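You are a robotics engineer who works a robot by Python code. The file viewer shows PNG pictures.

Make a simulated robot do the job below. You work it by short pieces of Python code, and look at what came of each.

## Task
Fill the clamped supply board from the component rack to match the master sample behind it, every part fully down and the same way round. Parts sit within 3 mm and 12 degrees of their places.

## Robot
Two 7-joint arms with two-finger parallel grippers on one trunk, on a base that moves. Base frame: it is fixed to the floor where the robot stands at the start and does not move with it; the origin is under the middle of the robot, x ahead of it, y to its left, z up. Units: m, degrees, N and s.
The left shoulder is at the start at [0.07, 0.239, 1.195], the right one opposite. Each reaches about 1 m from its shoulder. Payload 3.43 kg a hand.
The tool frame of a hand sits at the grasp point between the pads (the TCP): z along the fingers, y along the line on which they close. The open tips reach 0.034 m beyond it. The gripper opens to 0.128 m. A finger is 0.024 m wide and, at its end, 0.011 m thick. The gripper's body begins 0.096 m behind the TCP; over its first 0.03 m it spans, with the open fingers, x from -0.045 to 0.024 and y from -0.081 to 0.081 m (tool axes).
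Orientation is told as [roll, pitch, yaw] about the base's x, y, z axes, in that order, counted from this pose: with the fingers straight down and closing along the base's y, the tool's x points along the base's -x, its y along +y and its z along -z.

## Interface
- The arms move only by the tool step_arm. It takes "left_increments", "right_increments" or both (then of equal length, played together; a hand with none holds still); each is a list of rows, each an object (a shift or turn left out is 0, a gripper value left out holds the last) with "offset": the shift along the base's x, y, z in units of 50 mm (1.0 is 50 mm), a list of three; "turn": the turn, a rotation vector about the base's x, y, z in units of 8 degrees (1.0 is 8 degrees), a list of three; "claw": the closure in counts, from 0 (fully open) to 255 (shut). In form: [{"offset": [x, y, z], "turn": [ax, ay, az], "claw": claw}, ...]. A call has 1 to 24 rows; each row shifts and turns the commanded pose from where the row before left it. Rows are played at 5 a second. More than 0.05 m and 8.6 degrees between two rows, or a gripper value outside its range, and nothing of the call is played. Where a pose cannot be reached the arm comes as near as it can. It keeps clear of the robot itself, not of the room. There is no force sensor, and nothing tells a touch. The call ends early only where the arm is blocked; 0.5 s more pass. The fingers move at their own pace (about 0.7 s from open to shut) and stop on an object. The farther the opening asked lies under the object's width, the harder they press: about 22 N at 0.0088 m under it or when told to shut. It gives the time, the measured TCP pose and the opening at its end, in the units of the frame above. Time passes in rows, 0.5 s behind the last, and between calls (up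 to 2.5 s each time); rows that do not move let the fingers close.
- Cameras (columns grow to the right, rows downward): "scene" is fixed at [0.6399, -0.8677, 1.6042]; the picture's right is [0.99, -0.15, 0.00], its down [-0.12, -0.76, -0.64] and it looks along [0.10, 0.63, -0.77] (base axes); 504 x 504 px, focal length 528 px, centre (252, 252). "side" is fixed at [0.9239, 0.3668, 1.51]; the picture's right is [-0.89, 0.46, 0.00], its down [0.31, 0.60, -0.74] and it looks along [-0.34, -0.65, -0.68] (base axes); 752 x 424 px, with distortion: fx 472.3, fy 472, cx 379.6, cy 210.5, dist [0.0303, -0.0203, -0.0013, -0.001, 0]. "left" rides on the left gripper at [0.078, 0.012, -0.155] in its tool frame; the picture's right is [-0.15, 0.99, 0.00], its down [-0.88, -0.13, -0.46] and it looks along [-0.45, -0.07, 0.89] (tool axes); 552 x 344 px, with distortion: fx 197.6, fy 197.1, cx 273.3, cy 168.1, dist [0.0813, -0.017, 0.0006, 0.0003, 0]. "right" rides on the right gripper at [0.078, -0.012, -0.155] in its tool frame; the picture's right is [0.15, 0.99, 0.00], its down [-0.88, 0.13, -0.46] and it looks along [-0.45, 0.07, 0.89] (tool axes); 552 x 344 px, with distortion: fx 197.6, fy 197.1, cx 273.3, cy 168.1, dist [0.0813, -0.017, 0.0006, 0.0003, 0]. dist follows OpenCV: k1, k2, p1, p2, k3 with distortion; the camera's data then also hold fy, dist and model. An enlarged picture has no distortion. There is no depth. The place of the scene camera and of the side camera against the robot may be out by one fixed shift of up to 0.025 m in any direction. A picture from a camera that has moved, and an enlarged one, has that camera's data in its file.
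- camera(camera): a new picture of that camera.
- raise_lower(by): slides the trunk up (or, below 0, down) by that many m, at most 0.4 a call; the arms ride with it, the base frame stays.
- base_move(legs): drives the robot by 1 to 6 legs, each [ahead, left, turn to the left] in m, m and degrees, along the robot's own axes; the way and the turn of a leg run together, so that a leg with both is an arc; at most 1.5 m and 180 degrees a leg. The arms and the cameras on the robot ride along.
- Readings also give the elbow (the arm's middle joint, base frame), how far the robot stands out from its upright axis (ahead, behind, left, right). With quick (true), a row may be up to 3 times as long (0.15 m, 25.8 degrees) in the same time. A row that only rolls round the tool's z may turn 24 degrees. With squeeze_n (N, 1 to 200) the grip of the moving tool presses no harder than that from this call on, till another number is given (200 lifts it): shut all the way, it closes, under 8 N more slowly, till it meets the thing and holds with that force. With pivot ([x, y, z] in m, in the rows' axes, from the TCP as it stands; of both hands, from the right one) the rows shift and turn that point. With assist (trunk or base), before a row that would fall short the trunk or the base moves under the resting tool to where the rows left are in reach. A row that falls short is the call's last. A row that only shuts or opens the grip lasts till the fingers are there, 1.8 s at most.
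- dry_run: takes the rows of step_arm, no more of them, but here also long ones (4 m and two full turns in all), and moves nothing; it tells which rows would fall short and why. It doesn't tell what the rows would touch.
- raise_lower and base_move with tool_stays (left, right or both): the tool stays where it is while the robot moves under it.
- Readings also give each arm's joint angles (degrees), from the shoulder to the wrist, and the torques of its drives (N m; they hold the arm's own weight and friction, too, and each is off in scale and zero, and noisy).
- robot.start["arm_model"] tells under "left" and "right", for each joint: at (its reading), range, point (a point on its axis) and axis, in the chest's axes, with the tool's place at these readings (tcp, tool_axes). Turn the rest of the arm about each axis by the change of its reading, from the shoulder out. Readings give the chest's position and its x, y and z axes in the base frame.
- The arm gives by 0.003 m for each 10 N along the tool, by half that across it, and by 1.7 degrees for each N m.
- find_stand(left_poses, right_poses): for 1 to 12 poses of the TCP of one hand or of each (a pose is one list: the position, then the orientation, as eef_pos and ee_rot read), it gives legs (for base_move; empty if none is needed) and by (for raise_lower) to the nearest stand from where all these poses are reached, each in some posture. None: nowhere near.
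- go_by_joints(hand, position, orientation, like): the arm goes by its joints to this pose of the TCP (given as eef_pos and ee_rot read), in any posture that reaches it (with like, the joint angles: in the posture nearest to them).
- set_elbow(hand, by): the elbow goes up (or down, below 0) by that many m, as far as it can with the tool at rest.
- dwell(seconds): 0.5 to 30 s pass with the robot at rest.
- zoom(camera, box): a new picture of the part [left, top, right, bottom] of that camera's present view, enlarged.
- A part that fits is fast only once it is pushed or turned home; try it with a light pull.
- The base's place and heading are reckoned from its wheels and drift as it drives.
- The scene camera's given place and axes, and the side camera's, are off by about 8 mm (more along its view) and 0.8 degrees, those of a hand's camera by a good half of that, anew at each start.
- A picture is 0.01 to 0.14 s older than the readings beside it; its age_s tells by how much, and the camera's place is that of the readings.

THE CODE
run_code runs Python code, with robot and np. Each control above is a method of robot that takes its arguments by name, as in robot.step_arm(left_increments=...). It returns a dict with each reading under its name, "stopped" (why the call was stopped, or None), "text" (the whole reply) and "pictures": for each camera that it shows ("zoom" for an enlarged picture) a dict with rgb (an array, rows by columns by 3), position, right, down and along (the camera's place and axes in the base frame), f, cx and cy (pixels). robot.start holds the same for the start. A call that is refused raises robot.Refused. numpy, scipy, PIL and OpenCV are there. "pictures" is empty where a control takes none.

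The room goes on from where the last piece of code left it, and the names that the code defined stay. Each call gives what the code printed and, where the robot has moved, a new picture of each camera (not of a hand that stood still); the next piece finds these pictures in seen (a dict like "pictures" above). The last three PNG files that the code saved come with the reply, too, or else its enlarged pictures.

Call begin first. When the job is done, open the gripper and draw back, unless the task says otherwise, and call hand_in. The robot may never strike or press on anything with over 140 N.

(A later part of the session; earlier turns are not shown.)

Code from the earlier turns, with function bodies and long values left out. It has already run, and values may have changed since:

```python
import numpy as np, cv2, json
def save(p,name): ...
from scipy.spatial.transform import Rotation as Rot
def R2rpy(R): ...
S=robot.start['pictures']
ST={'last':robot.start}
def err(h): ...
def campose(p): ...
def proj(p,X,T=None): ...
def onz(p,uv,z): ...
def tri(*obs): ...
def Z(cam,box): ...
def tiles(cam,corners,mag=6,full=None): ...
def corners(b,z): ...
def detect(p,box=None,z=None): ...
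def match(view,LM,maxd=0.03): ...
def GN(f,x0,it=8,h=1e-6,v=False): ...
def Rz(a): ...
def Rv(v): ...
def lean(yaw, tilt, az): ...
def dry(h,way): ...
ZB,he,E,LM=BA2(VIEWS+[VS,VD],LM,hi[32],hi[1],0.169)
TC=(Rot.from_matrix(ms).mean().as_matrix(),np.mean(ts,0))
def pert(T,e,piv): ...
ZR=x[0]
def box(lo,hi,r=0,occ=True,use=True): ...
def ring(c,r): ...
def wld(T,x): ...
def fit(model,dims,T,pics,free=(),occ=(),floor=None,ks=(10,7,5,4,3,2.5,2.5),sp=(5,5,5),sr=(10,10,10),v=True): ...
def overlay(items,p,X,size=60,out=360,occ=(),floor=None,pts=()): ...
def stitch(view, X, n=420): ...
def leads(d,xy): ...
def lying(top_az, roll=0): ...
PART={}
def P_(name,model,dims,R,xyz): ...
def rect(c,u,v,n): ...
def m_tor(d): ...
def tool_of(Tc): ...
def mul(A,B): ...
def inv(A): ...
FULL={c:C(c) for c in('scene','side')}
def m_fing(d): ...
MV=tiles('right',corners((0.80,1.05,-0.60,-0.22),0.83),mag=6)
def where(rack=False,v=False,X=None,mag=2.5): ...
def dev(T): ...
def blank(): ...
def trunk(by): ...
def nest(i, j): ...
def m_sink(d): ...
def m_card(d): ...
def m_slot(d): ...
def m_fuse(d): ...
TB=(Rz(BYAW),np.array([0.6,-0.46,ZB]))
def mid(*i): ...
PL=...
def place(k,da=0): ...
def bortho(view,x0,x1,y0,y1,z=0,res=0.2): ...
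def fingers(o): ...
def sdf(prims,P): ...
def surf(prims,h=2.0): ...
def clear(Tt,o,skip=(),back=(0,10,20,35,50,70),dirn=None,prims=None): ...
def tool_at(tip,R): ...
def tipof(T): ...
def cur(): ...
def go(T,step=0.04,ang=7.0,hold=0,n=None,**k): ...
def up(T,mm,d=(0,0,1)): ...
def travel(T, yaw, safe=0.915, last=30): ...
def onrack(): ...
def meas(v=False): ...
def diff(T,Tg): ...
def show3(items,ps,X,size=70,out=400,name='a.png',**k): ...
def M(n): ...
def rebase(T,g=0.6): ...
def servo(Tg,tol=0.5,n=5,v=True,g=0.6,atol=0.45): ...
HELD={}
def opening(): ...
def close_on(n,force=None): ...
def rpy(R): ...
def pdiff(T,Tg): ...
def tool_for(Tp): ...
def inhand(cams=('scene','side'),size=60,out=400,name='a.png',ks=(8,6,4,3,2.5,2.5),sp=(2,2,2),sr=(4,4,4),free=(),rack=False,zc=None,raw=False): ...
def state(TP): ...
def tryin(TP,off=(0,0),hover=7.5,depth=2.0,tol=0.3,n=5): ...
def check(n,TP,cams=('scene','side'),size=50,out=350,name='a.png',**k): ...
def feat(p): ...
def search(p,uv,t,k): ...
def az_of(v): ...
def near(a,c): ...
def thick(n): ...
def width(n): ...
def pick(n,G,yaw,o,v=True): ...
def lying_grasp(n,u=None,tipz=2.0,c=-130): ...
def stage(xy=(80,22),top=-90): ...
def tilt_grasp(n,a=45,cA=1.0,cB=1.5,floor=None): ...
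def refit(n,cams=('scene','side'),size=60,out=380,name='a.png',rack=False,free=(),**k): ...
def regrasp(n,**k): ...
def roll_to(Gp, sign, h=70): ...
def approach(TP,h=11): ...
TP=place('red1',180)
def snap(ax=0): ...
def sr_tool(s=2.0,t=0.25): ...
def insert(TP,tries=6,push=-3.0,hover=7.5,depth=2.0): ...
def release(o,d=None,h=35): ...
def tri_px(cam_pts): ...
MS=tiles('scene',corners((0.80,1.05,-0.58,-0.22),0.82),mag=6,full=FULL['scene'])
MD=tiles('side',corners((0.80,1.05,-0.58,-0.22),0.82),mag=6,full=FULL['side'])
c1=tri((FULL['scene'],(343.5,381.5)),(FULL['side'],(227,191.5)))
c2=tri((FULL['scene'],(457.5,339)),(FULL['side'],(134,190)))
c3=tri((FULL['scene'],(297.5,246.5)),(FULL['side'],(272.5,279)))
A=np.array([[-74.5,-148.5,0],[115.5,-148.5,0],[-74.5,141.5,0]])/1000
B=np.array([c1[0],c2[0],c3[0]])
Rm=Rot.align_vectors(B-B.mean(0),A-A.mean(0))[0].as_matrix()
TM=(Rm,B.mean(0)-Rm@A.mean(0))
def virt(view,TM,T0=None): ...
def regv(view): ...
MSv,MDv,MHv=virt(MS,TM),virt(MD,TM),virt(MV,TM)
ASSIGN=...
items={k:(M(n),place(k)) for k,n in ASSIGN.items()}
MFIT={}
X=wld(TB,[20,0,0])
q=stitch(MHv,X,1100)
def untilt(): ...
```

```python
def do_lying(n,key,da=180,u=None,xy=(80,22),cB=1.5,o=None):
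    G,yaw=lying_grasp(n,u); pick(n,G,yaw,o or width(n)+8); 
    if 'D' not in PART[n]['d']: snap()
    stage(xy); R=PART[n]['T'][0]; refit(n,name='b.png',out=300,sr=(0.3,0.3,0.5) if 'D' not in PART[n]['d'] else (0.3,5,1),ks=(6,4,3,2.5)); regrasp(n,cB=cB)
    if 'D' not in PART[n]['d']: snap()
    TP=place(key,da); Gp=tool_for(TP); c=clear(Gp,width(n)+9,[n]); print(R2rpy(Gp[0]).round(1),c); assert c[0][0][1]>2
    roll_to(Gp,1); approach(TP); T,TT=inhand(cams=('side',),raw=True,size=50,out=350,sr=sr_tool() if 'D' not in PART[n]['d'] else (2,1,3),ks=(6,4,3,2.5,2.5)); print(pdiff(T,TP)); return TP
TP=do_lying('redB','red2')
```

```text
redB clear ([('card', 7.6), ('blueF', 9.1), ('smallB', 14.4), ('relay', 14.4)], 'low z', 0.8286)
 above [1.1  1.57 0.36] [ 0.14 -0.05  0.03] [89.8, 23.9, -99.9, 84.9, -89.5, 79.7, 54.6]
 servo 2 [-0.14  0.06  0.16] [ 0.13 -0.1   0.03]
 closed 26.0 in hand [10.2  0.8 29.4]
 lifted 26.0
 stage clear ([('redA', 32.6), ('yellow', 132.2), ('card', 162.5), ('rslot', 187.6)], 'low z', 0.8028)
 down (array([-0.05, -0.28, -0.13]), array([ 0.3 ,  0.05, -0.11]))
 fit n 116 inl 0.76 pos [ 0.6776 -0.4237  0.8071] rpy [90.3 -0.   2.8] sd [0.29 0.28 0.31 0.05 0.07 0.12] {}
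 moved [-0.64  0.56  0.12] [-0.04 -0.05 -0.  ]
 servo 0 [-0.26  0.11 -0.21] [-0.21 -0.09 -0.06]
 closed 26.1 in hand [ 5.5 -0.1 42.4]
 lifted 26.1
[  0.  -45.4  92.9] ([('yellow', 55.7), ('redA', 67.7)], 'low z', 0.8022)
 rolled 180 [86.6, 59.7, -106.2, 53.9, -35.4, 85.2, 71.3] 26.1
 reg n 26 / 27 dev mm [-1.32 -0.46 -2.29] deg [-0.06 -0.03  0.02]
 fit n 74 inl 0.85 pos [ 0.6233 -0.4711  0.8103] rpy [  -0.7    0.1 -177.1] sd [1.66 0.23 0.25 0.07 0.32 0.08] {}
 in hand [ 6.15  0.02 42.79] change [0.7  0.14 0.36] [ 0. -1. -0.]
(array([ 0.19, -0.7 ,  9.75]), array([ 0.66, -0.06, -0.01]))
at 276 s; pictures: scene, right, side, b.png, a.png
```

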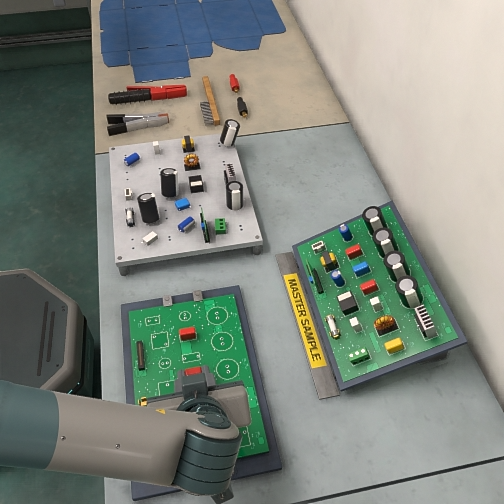

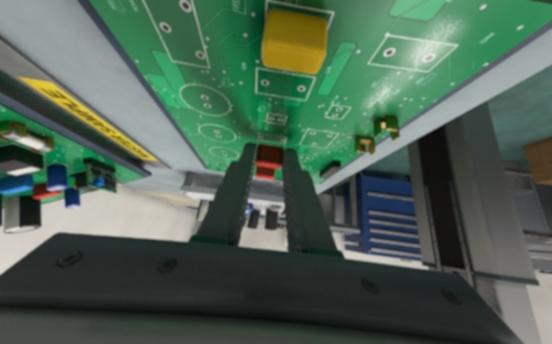

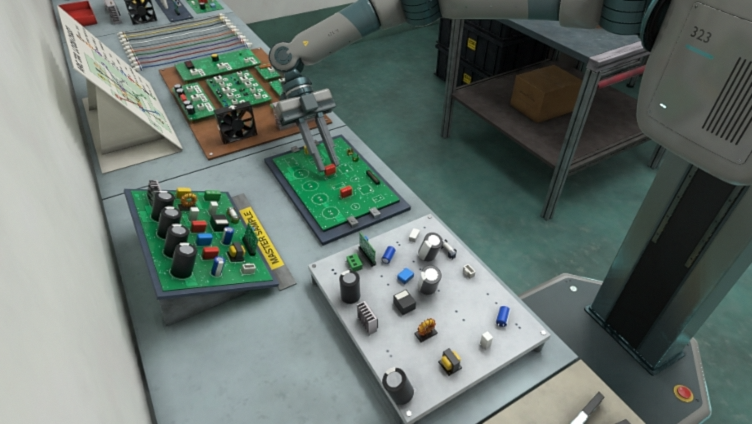

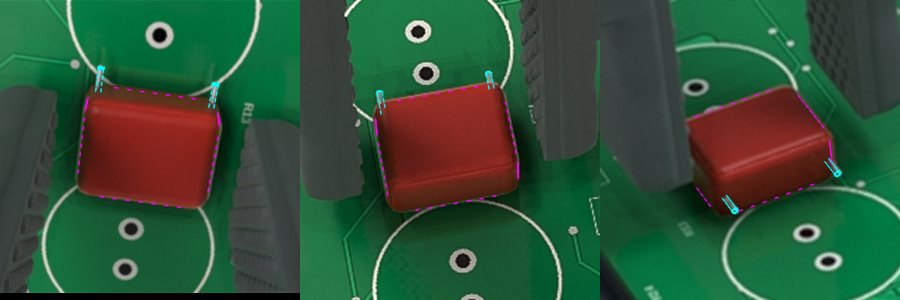

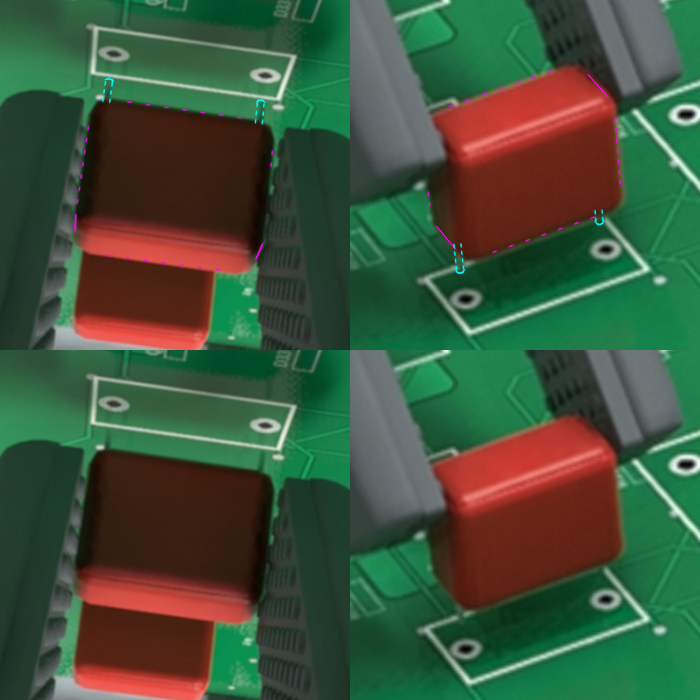

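```python
ok=insert(TP,tries=3); assert ok
release(35,h=45); check('redB',TP,cams=('side',),size=50,out=300,name='c.png',sr=(.5,.5,2)); untilt(); print(ST['last']['chest position'],ST['last']['right_elbow'])
TP=do_lying('blueF','blue')
```

```text
servo 0 [ 0.29  0.   -0.47] [0.22 0.16 0.06]
 at depth 2.0 -> [0.37 0.16 1.  ] [0.17 0.19 0.14]
 push 0 [0.38 0.23 0.65] [0.37 0.05 0.08]
 push -3.0 [0.42 0.19 0.63] [0.75 0.03 0.17]
 push 0 [0.39 0.24 0.7 ] [0.52 0.05 0.13]
 check redB [0.29 0.   0.15] [-0.01  0.04  0.19]
[0.0046, 0.0004, 1.1814] [0.3142, -0.5879, 1.2519]
blueF clear ([('capB', 14.0), ('relay', 15.2), ('capC', 15.7), ('smallB', 33.0)], 'low z', 0.8286)
 above [ 0.99 -0.71 -0.84] [-0.12  0.23 -0.12] [100.8, 21.9, -117.8, 92.1, -80.0, 66.2, 137.8]
 servo 1 [-0.31  0.47 -0.12] [ 0.06 -0.11 -0.13]
 closed 25.9 in hand [10.6 -0.3 29. ]
 lifted 25.9
 stage clear ([('redB', 22.6), ('redA', 33.5), ('yellow', 131.8), ('card', 162.5)], 'low z', 0.8025)
 down (array([ 0.46, -0.15, -0.16]), array([ 0.01,  0.15, -0.28]))
 fit n 117 inl 0.57 pos [ 0.6785 -0.4238  0.8071] rpy [90.   0.2  2.7] sd [0.3  0.28 0.32 0.06 0.06 0.13] {}
 moved [-0.27  0.29  0.17] [-0.03  0.01  0.08]
 servo 0 [ 0.66 -0.02  0.46] [-0.03  0.03 -0.37]
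 closed 26.0 in hand [ 4.9 -1.2 43.2]
 lifted 26.0
[  0.  -45.   92.9] ([('redB', 5.8), ('redA', 28.7), ('yellow', 49.8), ('whiteL', 231.9)], 'low z', 0.8024)
 rolled 180 [96.1, 59.7, -121.5, 63.8, -28.0, 76.4, 72.5] 26.0
 reg n 48 / 49 dev mm [-0.25 -0.47 -0.21] deg [-0.04 -0.03  0.05]
 fit n 65 inl 0.45 pos [ 0.6209 -0.4305  0.8117] rpy [  -1.3   -0.2 -177.3] sd [1.77 0.23 0.25 0.1  0.33 0.07] {}
 in hand [ 4.5  -1.5  42.93] change [-0.41 -0.37 -0.23] [ 0. -1. -0.]
(array([-0.19, -0.07, 11.14]), array([ 1.28,  0.23, -0.14]))
at 335 s; pictures: scene, right, side, c.png, b.png, a.png
```

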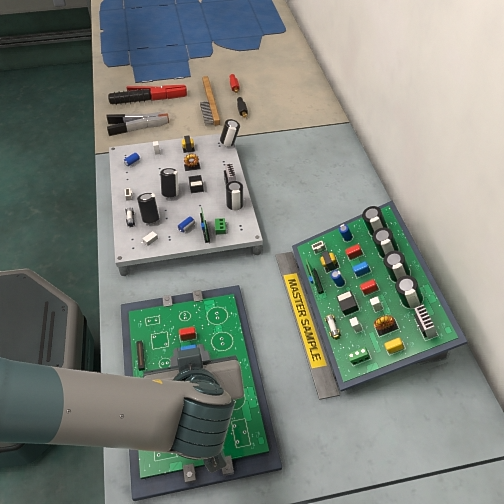

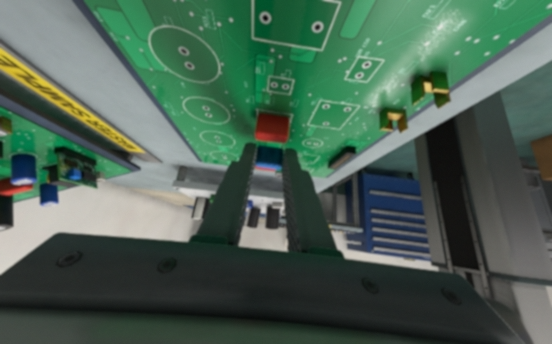

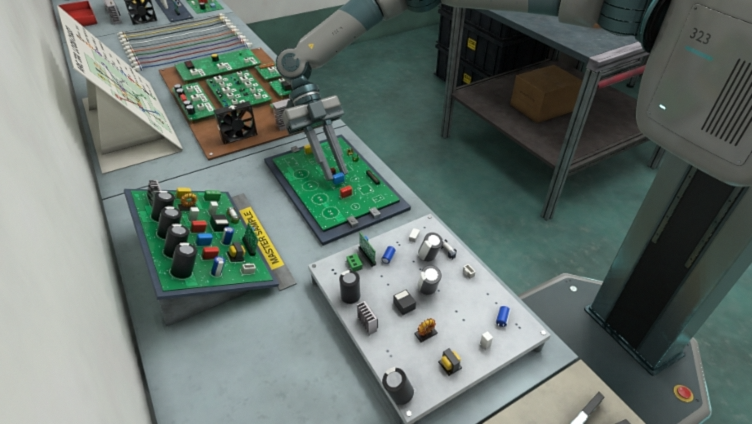

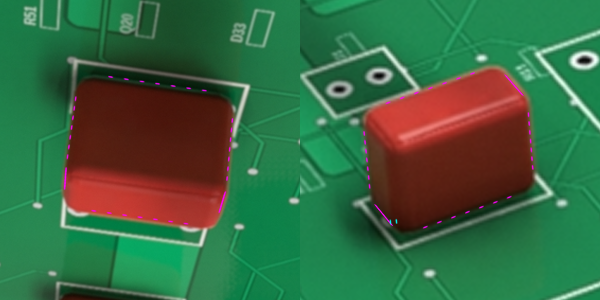

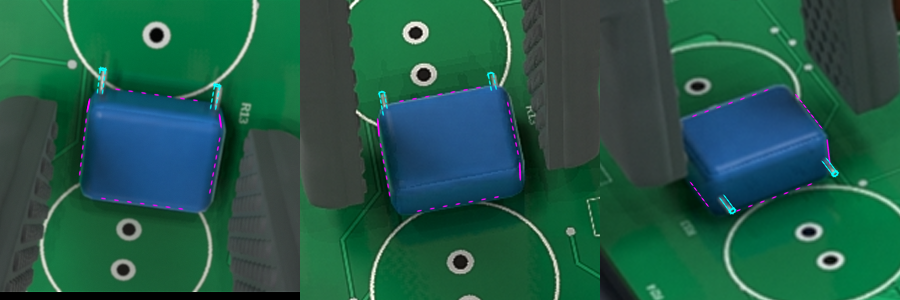

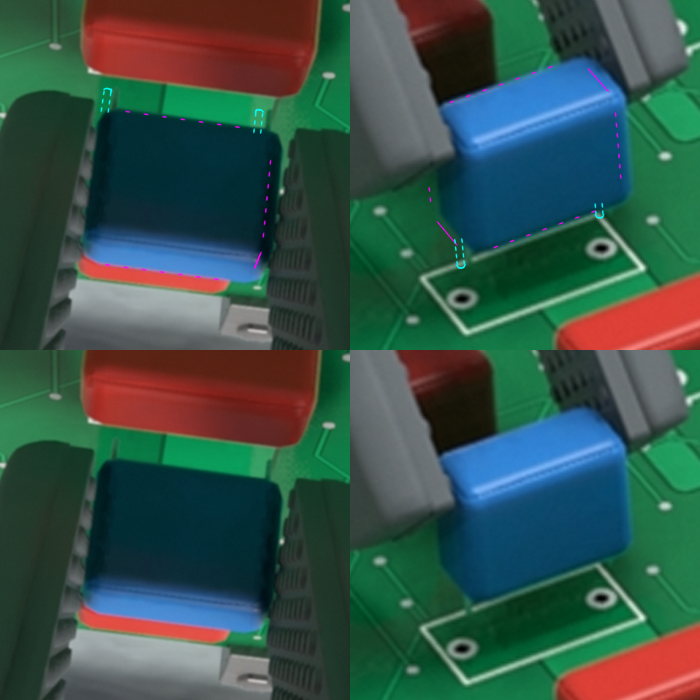

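```python
lib10=r'''
def snap(ax=0,center=True):
    R,p=HELD['T']; a=R[:,ax]; b=np.array([0,np.sign(a[1]),0.]); c=np.cross(a,b); Q=Rot.from_rotvec(c/(np.linalg.norm(c)+1e-12)*np.arcsin(np.linalg.norm(c))).as_matrix()
    m=wld(HELD['T'],[0,0,PART[HELD['n']]['d']['h']/2]); p=m+Q@(p-m)
    if center: p[1]=-0.00008
    HELD['T']=(Q@R,p)
def sp_tool(s=1.5,t=0.08):
    y=np.abs(cur()[0][:,1]); return tuple(np.where(y>0.7,t,s))
def elbow(z=1.17):
    e=ST['last']['right_elbow'][2]
    if abs(e-z)>0.035:
        r=robot.set_elbow(hand='right',by=z-e); ST['last']=r; print(' elbow',r['right_elbow'],r['right_joint angles'],err('right')[0].round(1))
'''
exec(lib10)
snap(); T,TT=inhand(cams=('side',),raw=False,size=50,out=350,sr=sr_tool(),sp=sp_tool(),ks=(4,3,2.5,2.5),name='b.png'); print(pdiff(T,TP))
ok=insert(TP,tries=3); assert ok
release(34,h=45); check('blueF',TP,cams=('side',),size=50,out=300,name='c.png',sr=(.5,.5,2)); untilt(); elbow()
```

```text
reg n 47 / 47 dev mm [-0.22 -0.44 -0.2 ] deg [-0.05 -0.03  0.05]
 fit n 65 inl 0.69 pos [ 0.6195 -0.4305  0.8115] rpy [  -2.2   -0.2 -177.3] sd [1.69 0.21 0.24 0.06 0.31 0.07] {}
 in hand [ 4.65 -0.08 43.06] change [ 0.16 -0.    0.13] [ 0.  -0.9 -0. ]
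(array([-1.59, -0.06, 10.94]), array([ 2.19,  0.25, -0.14]))
 servo 4 [-0.38  0.73 -0.55] [ 0.16  0.03 -0.08]
 at depth 2.0 -> [0.24 0.47 2.42] [ 0.21  0.06 -0.09]
 push 0 [ 0.15 -0.06  0.66] [ 0.22  0.02 -0.1 ]
 push -3.0 [ 0.14 -0.03  0.58] [ 0.56  0.05 -0.07]
 push 0 [-0.31  0.14  0.66] [ 0.36 -0.01 -0.16]
 check blueF [-0.28 -0.32  0.22] [ 0.05  0.09 -0.02]
 elbow [0.3179, -0.5897, 1.1703] [84.0, 58.9, -85.2, 92.0, -93.1, 89.5, 120.0] [ 0.6 -1.   0.2]
at 351 s; pictures: scene, right, side, b.png, c.png
```

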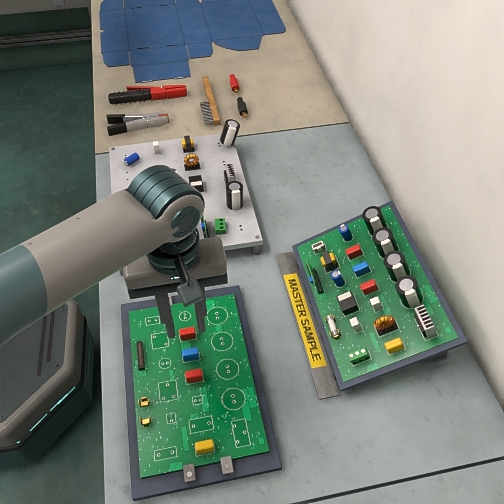

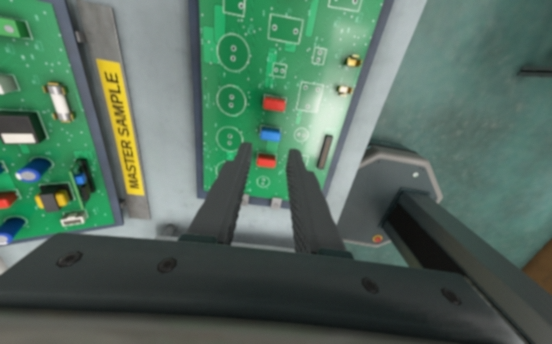

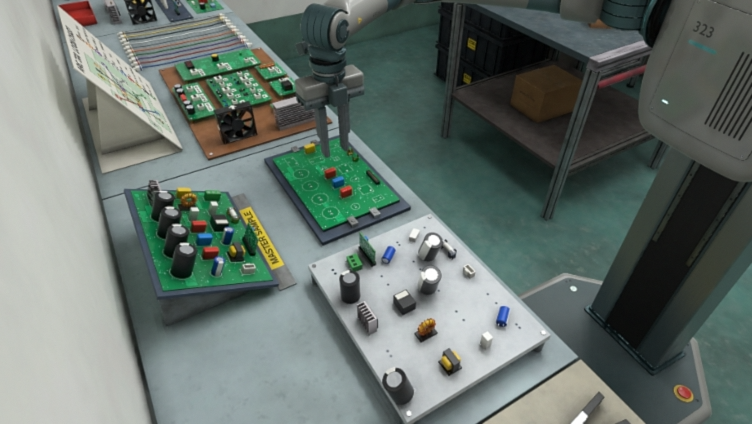

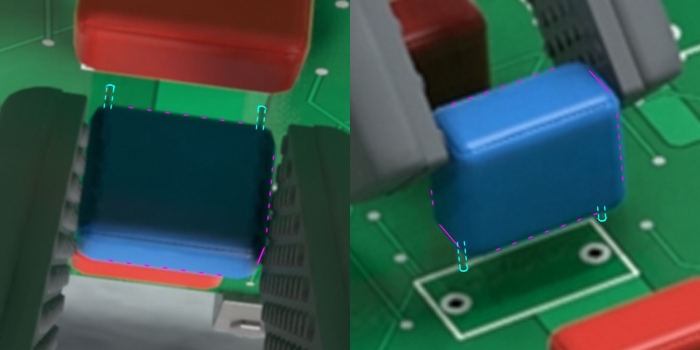

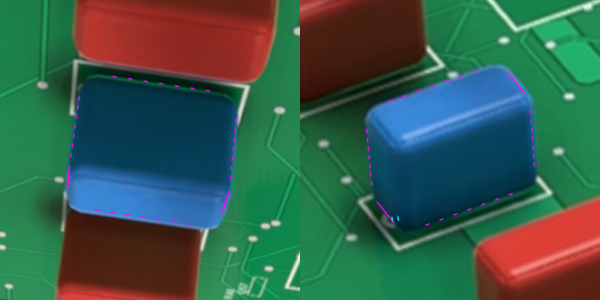

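```python
pr=S['right']; pr['cam']='right'; psd=S['side']; psd['cam']='side'
print('bench heat sink top',tri((psd,(273,104)),(pr,(33,192))),tri((psd,(311,96)),(pr,(45,137))))
print('fan top',onz(psd,(236,104),0.87),'foot',onz(psd,(236,141),0.80),'plate corner',onz(psd,(331,122),0.795),onz(psd,(208,158),0.795))
def do_lying(n,key,da=180,u=None,xy=(80,22),cB=1.5,o=None):
    rnd='D' in PART[n]['d']
    G,yaw=lying_grasp(n,u); pick(n,G,yaw,o or width(n)+8); snap()
    stage(xy); refit(n,name='b.png',out=300,sr=(0.3,0.3,0.5),ks=(6,4,3,2.5)); regrasp(n,cB=cB); snap()
    TP=place(key,da); Gp=tool_for(TP); c=clear(Gp,width(n)+9,[n]); print(R2rpy(Gp[0]).round(1),c); assert c[0][0][1]>2
    roll_to(Gp,1); approach(TP); T,TT=inhand(cams=('side',),raw=True,size=50,out=350,sr=sr_tool(),sp=sp_tool(),ks=(6,4,3,2.5,2.5)); print(pdiff(T,TP)); return TP
TP=do_lying('whiteL','white1',cB=2.5)
```

```text
bench heat sink top (array([ 0.6575, -0.7532,  0.8488]), array([10.58, 10.58])) (array([ 0.5488, -0.7234,  0.8431]), array([28.93, 28.93]))
fan top [ 0.7501 -0.7807  0.87  ] foot [ 0.7808 -0.7221  0.8   ] plate corner [ 0.5225 -0.7009  0.795 ] [ 0.8615 -0.6877  0.795 ]
whiteL clear ([('capC', 12.3), ('fuse', 31.9), ('smallB', 37.6), ('card', 70.7)], 'low z', 0.8286)
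 above [-2.24  1.67 -0.51] [-0.19  0.05 -0.15] [84.7, 39.6, -92.6, 110.0, -96.0, 85.8, -147.9]
 servo 0 [ 0.04 -0.55 -0.42] [ 0.31  0.14 -0.16]
 closed 13.0 in hand [12.6 -0.4 29.3]
 lifted 13.0
 stage clear ([('blueF', 22.4), ('redB', 27.6), ('redA', 36.5), ('yellow', 132.9)], 'low z', 0.8021)
 down (array([-0.03,  0.29,  0.12]), array([-0.09, -0.11, -0.13]))
 fit n 145 inl 0.66 pos [ 0.678  -0.4215  0.8064] rpy [90.5 -0.1  2.6] sd [0.26 0.27 0.19 0.06 0.06 0.12] {}
 moved [-0.19 -0.32  0.15] [-0.08  0.04 -0.12]
 servo 0 [-0.55 -0.21 -0.13] [-0.2  -0.06  0.07]
 closed 13.299999999999999 in hand [ 5.1 -0.  43.2]
 lifted 13.299999999999999
[ -0.  -45.7  92.9] ([('redB', 25.7), ('yellow', 28.5), ('blueF', 65.3), ('redA', 105.2)], 'low z', 0.8024)
 rolled 180 [79.7, 57.7, -93.1, 42.8, -42.2, 93.9, 68.4] 13.299999999999999
 reg n 52 / 52 dev mm [-1.27 -0.6  -0.61] deg [-0.09 -0.03 -0.08]
 fit n 75 inl 0.79 pos [ 0.625  -0.5072  0.8119] rpy [  -0.6    0.2 -177.1] sd [0.46 0.19 0.25 0.06 0.19 0.06] {}
 in hand [ 5.06 -0.1  43.15] change [-0.02 -0.02 -0.  ] [ 0.  -0.9 -0. ]
(array([ 0.13,  0.13, 11.36]), array([ 0.59, -0.23,  0.01]))
at 403 s; pictures: scene, right, side, b.png, a.png
```

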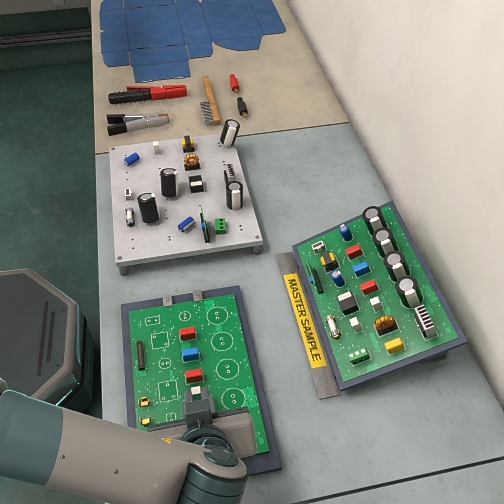

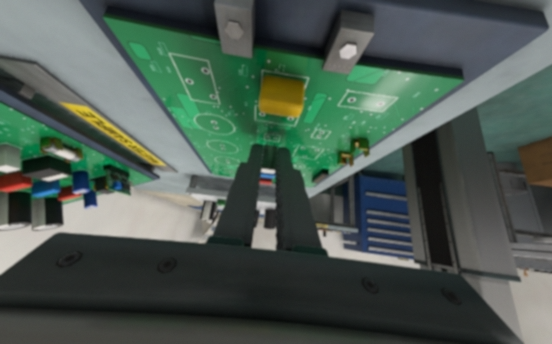

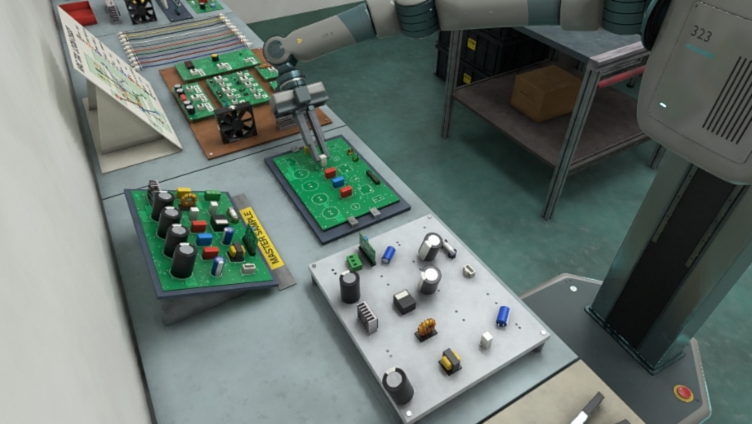

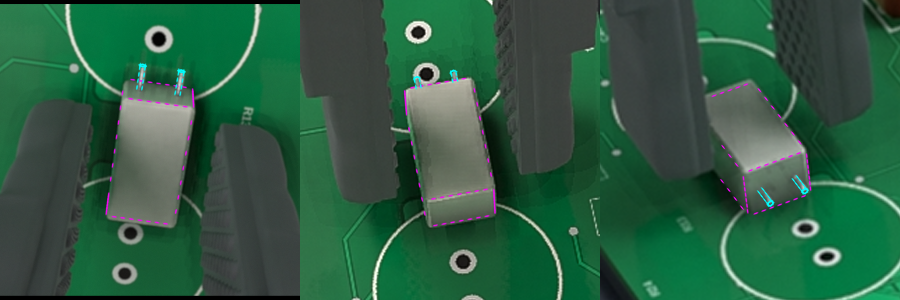

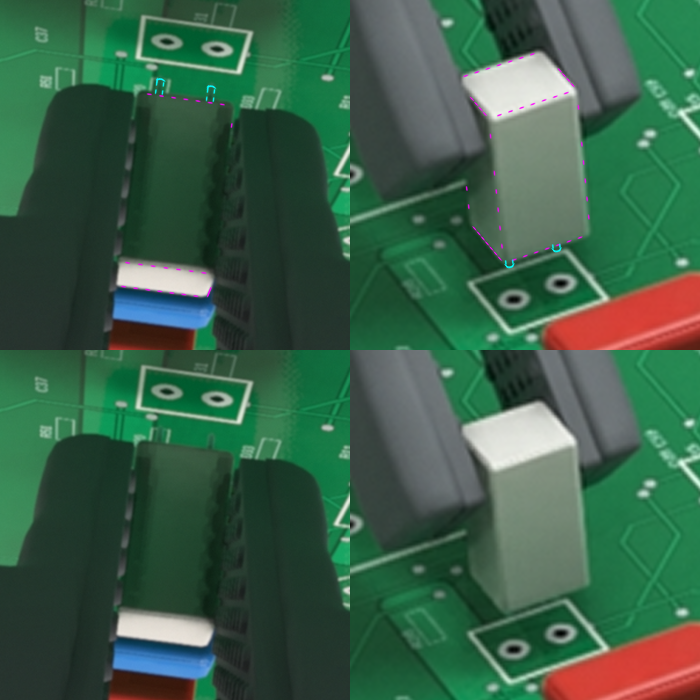

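```python
ok=insert(TP,tries=3); assert ok
zz=Z('side',[215,40,355,160]); TT=meas()
im=overlay([(fingers(14)[-2:],TT)],zz,wld(TT,[50,0,-130]),300,600); save(im,'b.png')
release(23,h=45); check('whiteL',TP,cams=('side',),size=50,out=300,name='c.png',sr=(1,1,2)); untilt(); elbow()
go(tool_at([0.60,-0.62,0.97],lean(-180,0,0))); ST['yaw']=-180
NV=tiles('right',corners((0.5,0.8,-0.85,-0.68),0.83),mag=4); q=stitch(NV,np.array([0.62,-0.76,0.83]),600); save(q,'a.png'); print(campose(q)[1])
```

```text
servo 0 [0.18 0.25 0.06] [ 0.11 -0.02  0.08]
 at depth 2.0 -> [0.23 0.41 2.43] [0.14 0.04 0.12]
 push 0 [-0.42  0.05  0.7 ] [ 0.16 -0.09  0.04]
 push -3.0 [-0.41  0.14  0.72] [0.36 0.01 0.08]
 push 0 [-0.04  0.38  0.71] [0.23 0.04 0.13]
 check whiteL [ 0.39 -0.35 -0.18] [-0.3  -1.42 -0.18]
 elbow [0.2976, -0.6046, 1.1812] [88.6, 62.5, -90.6, 84.3, -90.6, 87.8, 108.8] [-1.9  0.2  0.4]
[ 0.6748 -0.6139  1.1487]
at 419 s; pictures: scene, right, side, b.png, c.png, a.png
```

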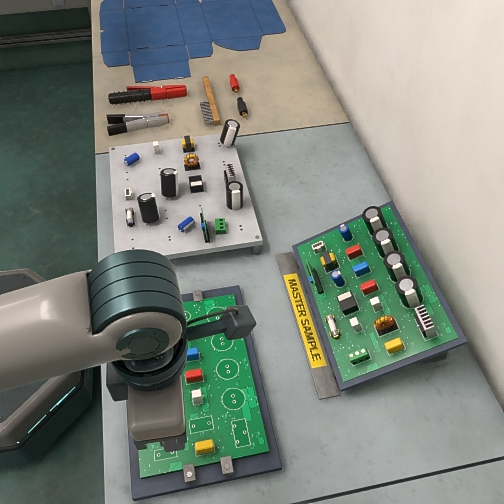

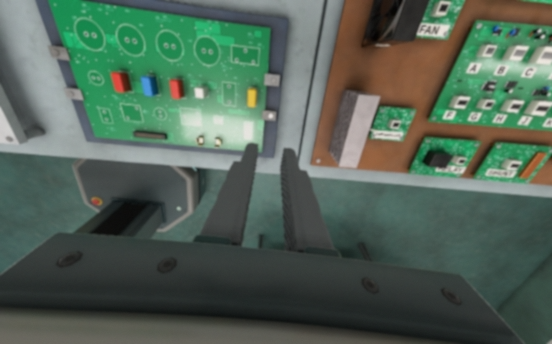

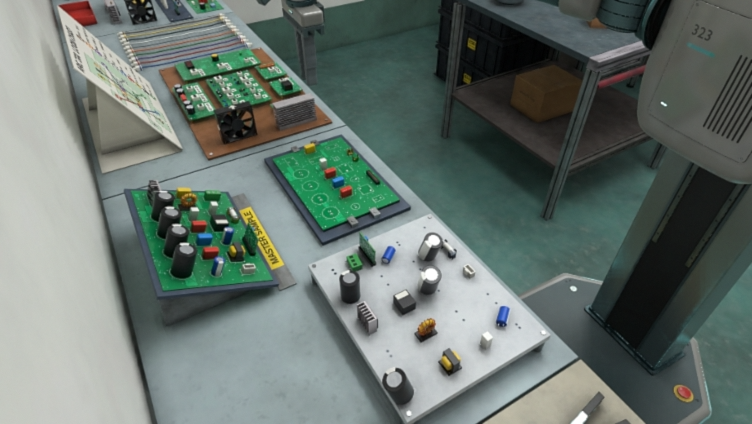

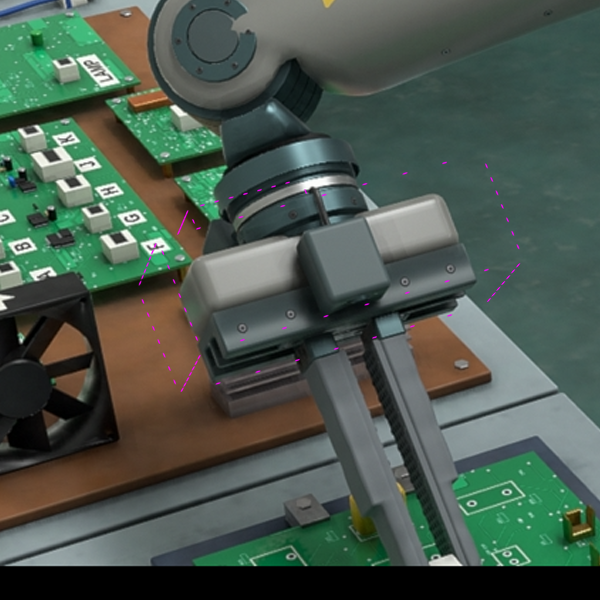

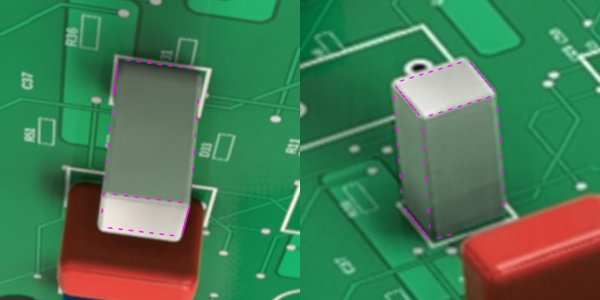

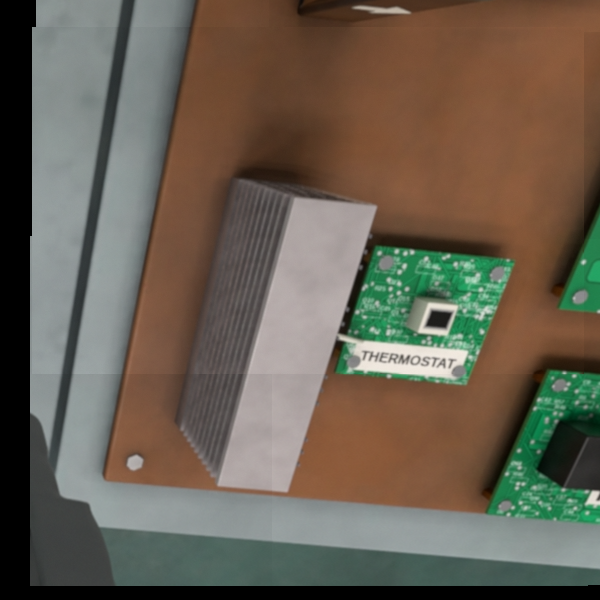

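```python
zs=Z('side',[255,80,345,135]); save(zs,'a.png')
for uv in((295,197),(376,206),(219,487),(288,491)):
    print([onz(q,uv,z).round(4) for z in(0.83,0.845,0.86)],[proj(zs,onz(q,uv,z)).round(0) for z in(0.83,0.845,0.86)])
TPt=place('term'); 
for a in(45,52,58):
    R=lean(-267.14,90-a,-87.14); T=tool_at(TPt[1]+[0,-0.002,0.011],R); print(a,'camera',wld(T,TC[1]*1000).round(4))
```

```text
[array([ 0.6565, -0.7455,  0.83  ]), array([ 0.6574, -0.7393,  0.845 ]), array([ 0.6583, -0.7331,  0.86  ])] [array([203., 269.]), array([200., 240.]), array([197., 210.])]
[array([ 0.6578, -0.7766,  0.83  ]), array([ 0.6586, -0.7689,  0.845 ]), array([ 0.6594, -0.7613,  0.86  ])] [array([171., 229.]), array([170., 202.]), array([168., 174.])]
[array([ 0.5358, -0.7525,  0.83  ]), array([ 0.5424, -0.7459,  0.845 ]), array([ 0.5489, -0.7394,  0.86  ])] [array([515., 179.]), array([501., 154.]), array([487., 128.])]
[array([ 0.5383, -0.7831,  0.83  ]), array([ 0.5447, -0.7751,  0.845 ]), array([ 0.5511, -0.7672,  0.86  ])] [array([477., 143.]), array([465., 120.]), array([452.,  96.])]
45 camera [ 0.5871 -0.7647  0.8838]
52 camera [ 0.5866 -0.7546  0.9052]
58 camera [ 0.586  -0.7439  0.9225]
at 419 s; pictures: a.png
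```

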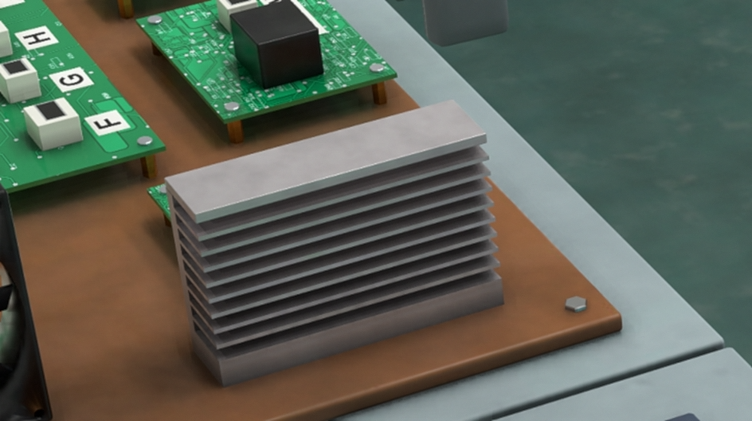

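```python
P_('benchsink',lambda d:[box([-56,-18,0],[56,18,62])],dict(h=62),Rz(2.86),[0.603,-0.751,0.796])
n='term'; T=PART[n]['T']; PART[n]['T']=(lying(az_of(T[0][:,2])),np.r_[T[1][:2],ZR+0.007])
go(tool_at([0.62,-0.40,0.95],lean(-180,0,0)))
G,yaw=lying_grasp(n); pick(n,G,yaw,38); snap(); stage((80,60)); refit(n,name='b.png',out=300,sr=(0.3,0.3,0.5),ks=(6,4,3,2.5))
G2=tilt_grasp(n,a=58); print(clear(G2,39,[n])); print(dry('right',[(up(G2,14)[1],G2[0]),(G2[1],G2[0])]))
```

```text
term clear ([('rslot', 9.6), ('card', 12.4), ('capA', 15.8), ('smallB', 36.6)], 'low z', 0.8286)
 above [ 0.12  1.5  -0.79] [-0.06 -0.09 -0.12] [85.3, 28.1, -91.8, 79.2, -93.6, 85.1, 55.4]
 servo 0 [ 0.09 -0.42  0.26] [-0.09 -0.12 -0.12]
 closed 29.8 in hand [ 9.9 -0.4 28.8]
 lifted 29.8
 stage clear ([('redA', 13.8), ('blueF', 20.8), ('redB', 55.5), ('whiteL', 92.2)], 'low z', 0.8028)
 down (array([ 0.34, -0.41,  0.51]), array([0.04, 0.03, 0.12]))
 fit n 435 inl 0.74 pos [ 0.6768 -0.3867  0.8075] rpy [89.9  0.1  3.1] sd [0.25 0.2  0.19 0.04 0.05 0.07] {}
 moved [ 0.1  -0.02 -0.07] [-0.03  0.04  0.17]
([('blueF', 8.9), ('redA', 14.1), ('redB', 17.7), ('whiteL', 24.4)], 'low z', 0.8016)
every row is in reach
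at 442 s; pictures: scene, right, side, b.png
```

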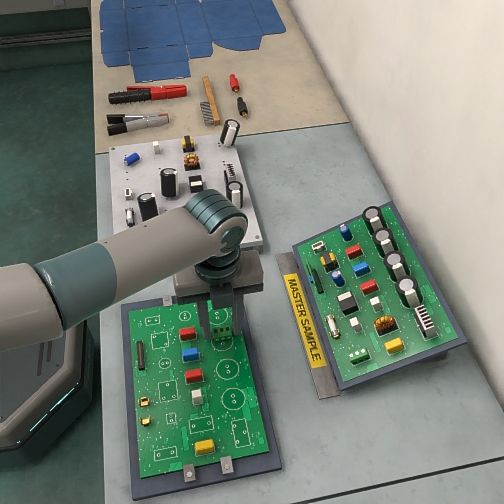

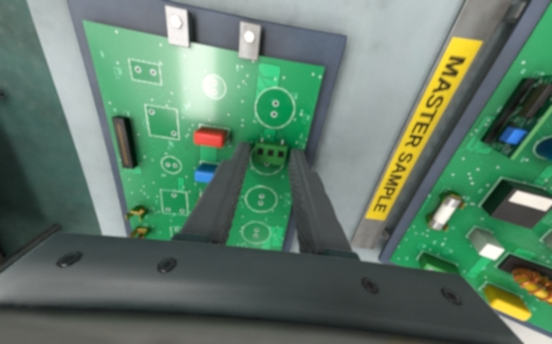

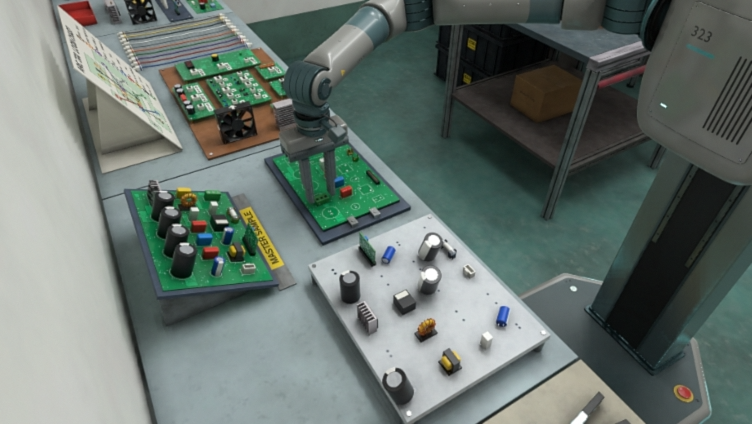

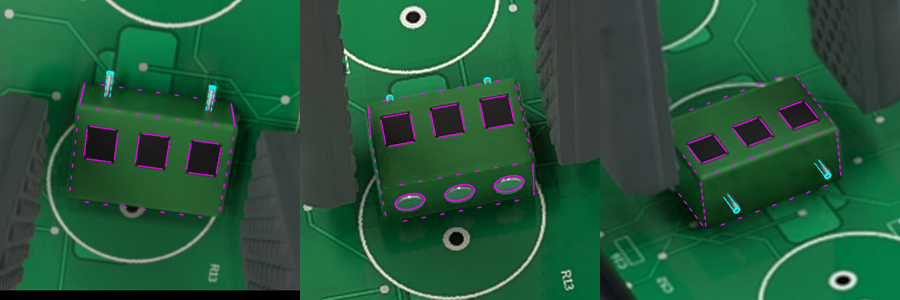

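```python
regrasp(n,a=58); snap()
TP=place('term'); Gp=tool_for(TP); c=clear(Gp,39,[n]); print(R2rpy(Gp[0]).round(1),c); assert c[0][0][1]>2
T0=cur(); go(tool_at(tipof(T0)+[0,0,0.015],lean(-87.14,32,-87.14)))
roll_to(Gp,1,h=80); approach(TP); T,TT=inhand(cams=('side',),raw=True,size=55,out=350,sr=sr_tool(),sp=sp_tool(),ks=(6,4,3,2.5,2.5)); print(pdiff(T,TP))
```

```text
servo 0 [ 0.33 -0.34 -0.01] [ 0.27 -0.19  0.07]
 closed 29.6 in hand [ 1.1 -0.6 42.9]
 lifted 29.6
[ -0.  -31.6  92.9] ([('yellow', 14.3), ('benchsink', 42.1), ('whiteL', 64.4), ('redB', 98.9)], 'low z', 0.8029)
 rolled 180 [85.3, 68.4, -95.7, 56.4, -55.5, 89.6, 71.9] 29.6
 reg n 40 / 40 dev mm [-0.19 -0.76 -0.07] deg [-0.01 -0.05 -0.05]
 fit n 287 inl 0.64 pos [ 0.5712 -0.5836  0.8108] rpy [   2.8   -0.1 -177.5] sd [0.51 0.16 0.19 0.04 0.16 0.04] {}
 in hand [ 1.51 -0.03 42.75] change [ 0.4   0.05 -0.15] [-0.   2.8  0.1]
(array([ 0.5 , -0.47, 10.19]), array([-2.84,  0.07, -0.31]))
at 464 s; pictures: scene, right, side, a.png
```

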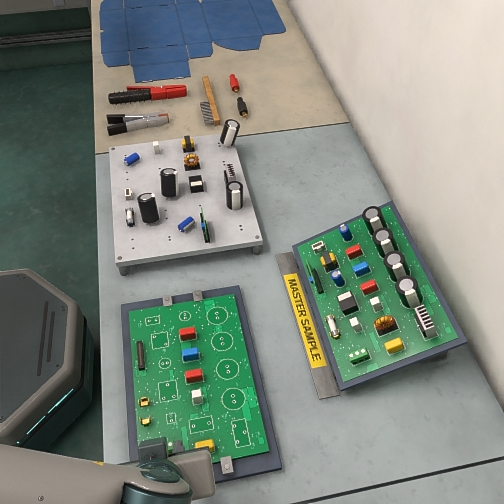

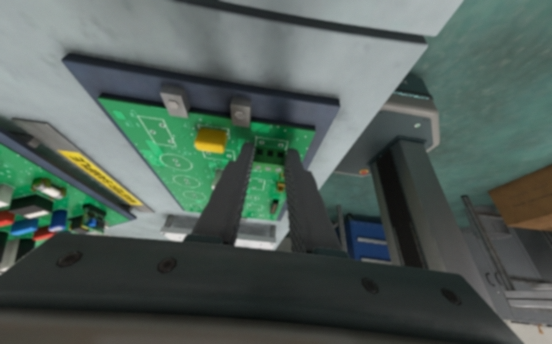

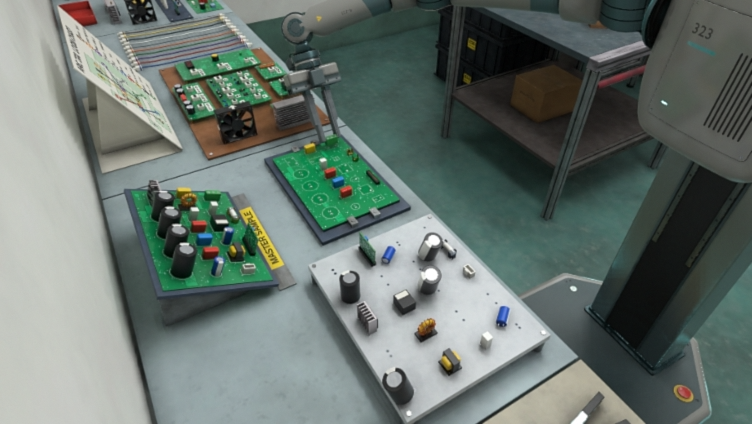

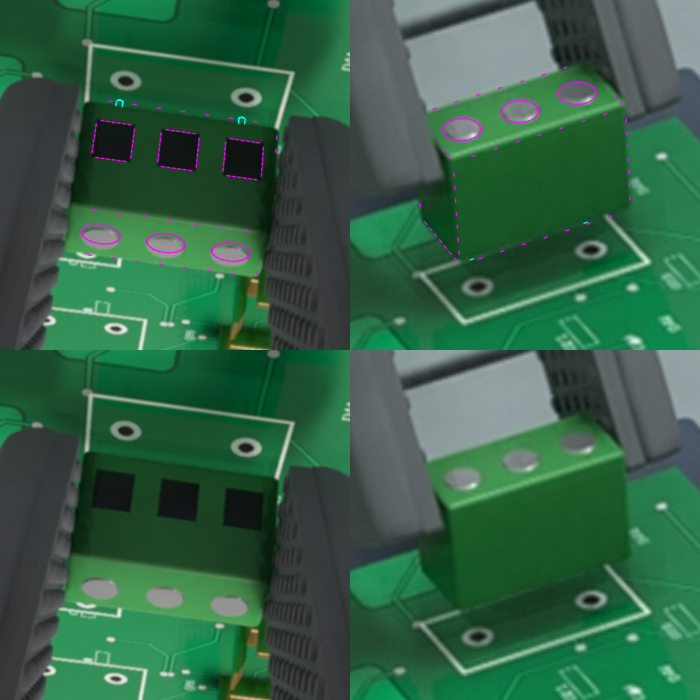

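```python
def m_term(d):
    out=[box([-d['a']/2,-d['b']/2,0],[d['a']/2,d['b']/2,d['h']])]
    for i in(-1,0,1): out+=rect([i*d['s'],d['b']/2+0.1,d['ez']],[d['ew']/2,0,0],[0,0,d['eh']/2],[0,1,0])+[ring([i*d['s'],0,d['sz']],d['sr'])]
    return out+leads(d,[(-d['p']/2,0),(d['p']/2,0)])
PART['term']['m']=m_term; PART['term']['d']['sz']=20.3
def mdims(n,k,free):
    X=wld(place(k),[0,0,10]); ps=[q for q in(stitch(v,X) for v in(MSv,MDv,MHv)) if q is not None]
    T,d=fit(PART[n]['m'],PART[n]['d'],place(k),ps,free,occ=[v for j,v in items.items() if j!=k],floor=ZB,ks=(4,3,2.5,2.5),sp=(.1,.1,.02),sr=(.05,.05,.05)); PART[n]['d']=d
mdims('term','term','a b h ez ew eh sr sz'.split())
HELD['T']=(Rv([0,-3.3,0])@HELD['T'][0],HELD['T'][1]); T,TT=inhand(cams=('side',),raw=False,size=55,out=350,sr=sr_tool(1.5),sp=sp_tool(),ks=(3,2.5,2.5)); print(pdiff(T,TP))
```

```text
fit n 449 inl 0.64 pos [ 0.5706 -0.583   0.8006] rpy [   0.     0.  -177.1] sd [0.05 0.05 0.05 0.03 0.06 0.02] {'a': 30.55, 'b': 13.62, 'h': 19.49, 'ez': 6.86, 'ew': 5.98, 'eh': 7.49, 'sr': 2.8, 'sz': 19.6}
 reg n 42 / 42 dev mm [-0.22 -0.7  -0.12] deg [-0.01 -0.08 -0.05]
 fit n 282 inl 0.62 pos [ 0.5711 -0.5829  0.811 ] rpy [  -0.1    0.  -177.5] sd [0.36 0.16 0.19 0.04 0.13 0.04] {}
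 in hand [ 0.84 -0.02 42.83] change [-0.67  0.01  0.08] [ 0.1  0.4 -0. ]
(array([ 0.48,  0.22, 10.43]), array([ 0.08, -0.05, -0.32]))
at 464 s; pictures: a.png
```

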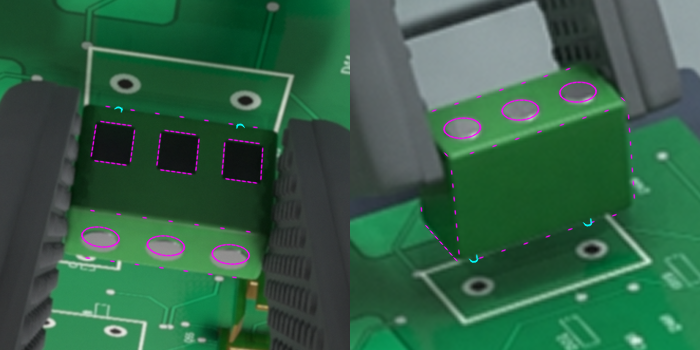

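```python
ok=insert(TP,tries=4); assert ok
release(39,h=50); check('term',TP,cams=('side',),size=50,out=300,name='c.png',sr=(1,1,2)); untilt(); elbow()
for n in('smallA','smallB'):
    for u in(8,12,16,20):
        G,yaw=lying_grasp(n,u,tipz=3); print(n,u,round(yaw),clear(G,25,[n]))
    print(rpy(PART[n]['T'][0]),PART[n]['T'][0][:,0])
```

```text
servo 4 [-0.03 -0.1   0.13] [0.13 0.1  0.24]
 at depth 2.0 -> [ 0.14 -0.1   2.49] [0.21 0.09 0.19]
 push 0 [ 0.14 -0.04  1.22] [0.18 0.05 0.17]
 push -3.0 [ 0.16 -0.01  0.24] [ 0.03 -0.04 -0.25]
 push 0 [0.21 0.03 0.34] [-0.16  0.16 -0.31]
 check term [ 0.26 -0.22  0.29] [-2.27  0.09  0.03]
smallA 8 -141 ([('whiteS', 31.0), ('header', 76.2), ('toroid', 81.1), ('capB', 82.6)], 'low z', 0.8296)
smallA 12 -141 ([('whiteS', 35.0), ('header', 73.2), ('capB', 82.6), ('toroid', 83.5)], 'low z', 0.8296)
smallA 16 -141 ([('whiteS', 39.0), ('header', 70.4), ('capB', 82.6), ('toroid', 86.0)], 'low z', 0.8296)
smallA 20 -141 ([('whiteS', 43.0), ('header', 67.7), ('capB', 82.6), ('toroid', 88.6)], 'low z', 0.8296)
[-92.  -11.1 129.6] [-0.6261  0.7556  0.1925]
smallB 8 41 ([('card', 7.5), ('rslot', 11.5), ('capC', 26.4), ('capB', 58.6)], 'low z', 0.8296)
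smallB 12 41 ([('card', 5.4), ('rslot', 8.3), ('capC', 27.2), ('capB', 56.6)], 'low z', 0.8296)
smallB 16 41 ([('card', 2.4), ('rslot', 5.1), ('capC', 28.4), ('capB', 54.7)], 'low z', 0.8296)
smallB 20 41 ([('card', -0.7), ('rslot', 2.0), ('capC', 29.9), ('capB', 53.0)], 'low z', 0.8296)
[-89.8  -9.8 -49.3] [ 0.6422 -0.7475  0.1698]
at 479 s; pictures: scene, right, side, c.png
```

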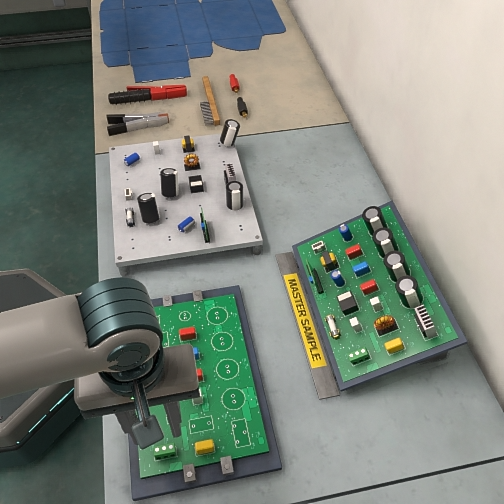

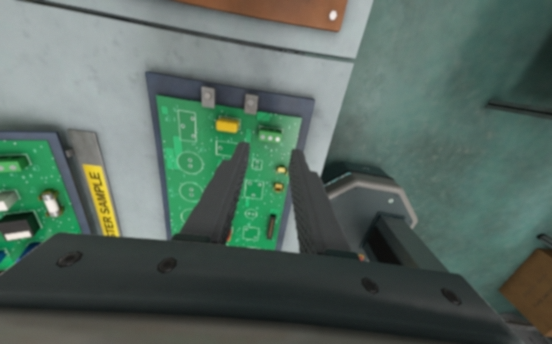

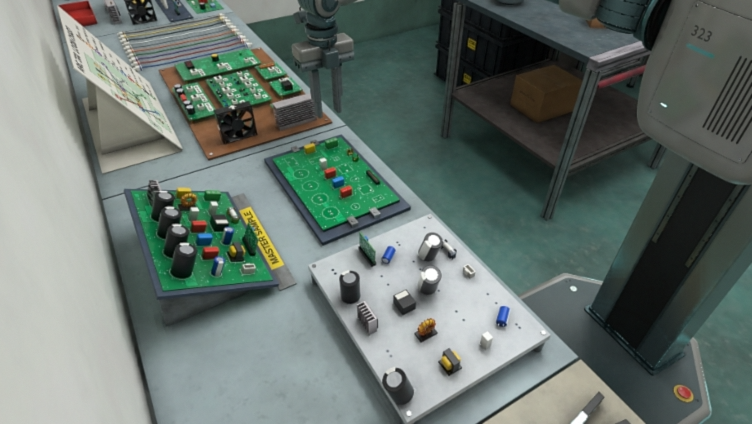

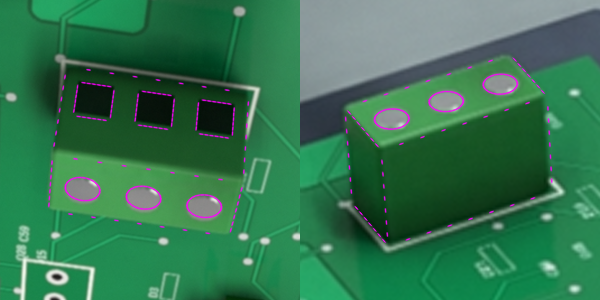

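```python
def snapr():
    R,p=HELD['T']; a=R[:,2]; b=a*[1,0,1]; b/=np.linalg.norm(b); c=np.cross(a,b); Q=Rot.from_rotvec(c).as_matrix()
    m=wld(HELD['T'],[0,0,PART[HELD['n']]['d']['h']/2]); p=m+Q@(p-m); p[1]=-0.00008; HELD['T']=(Q@R,p)
def level(n,fl):
    R,p=PART[n]['T']; a=R[:,2]; b=a*[1,1,0]; b/=np.linalg.norm(b); PART[n]['T']=(Rot.from_rotvec(np.cross(a,b)).as_matrix()@R,np.r_[p[:2],fl+thick(n)/2000])
n='smallA'; level(n,ZR)
G,yaw=lying_grasp(n,16,tipz=3); pick(n,G,yaw,27); snapr(); stage((82,20)); 
ps=refit(n,name='b.png',out=400,sr=(0.3,10,1),sp=(3,2,0.3),ks=(8,6,4,3,2.5)); print(PART[n]['T'][0][:,0])
```

```text
smallA clear ([('whiteS', 39.0), ('header', 69.7), ('capB', 81.6), ('toroid', 85.3)], 'low z', 0.8296)
 above [ 0.54  0.18 -0.86] [ 0.21 -0.17  0.01] [90.6, 10.0, -101.2, 100.1, -91.7, 78.7, 51.0]
 reg: too few marks 2
 reg: too few marks 2
 reg: too few marks 2
 servo 1 [0.48 0.09 0.49] [ 0.08 -0.   -0.02]
 closed 16.7 in hand [16.   0.3 28.4]
 lifted 16.7
 stage clear ([('blueF', 22.3), ('redB', 26.4), ('redA', 38.0), ('whiteL', 57.2)], 'low z', 0.8044)
 down (array([-0.17,  0.88, -0.22]), array([-0.14,  0.05, -0.08]))
 fit n 389 inl 0.78 pos [ 0.68   -0.4189  0.8093] rpy [ -89.7   -8.3 -177.3] sd [0.16 0.67 0.14 0.05 0.03 0.07] {}
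 moved [ 0.05  0.12 -0.17] [-0.15 -2.81 -0.03]
[-0.9884 -0.0467  0.1444]
at 504 s; pictures: scene, right, side, b.png
```

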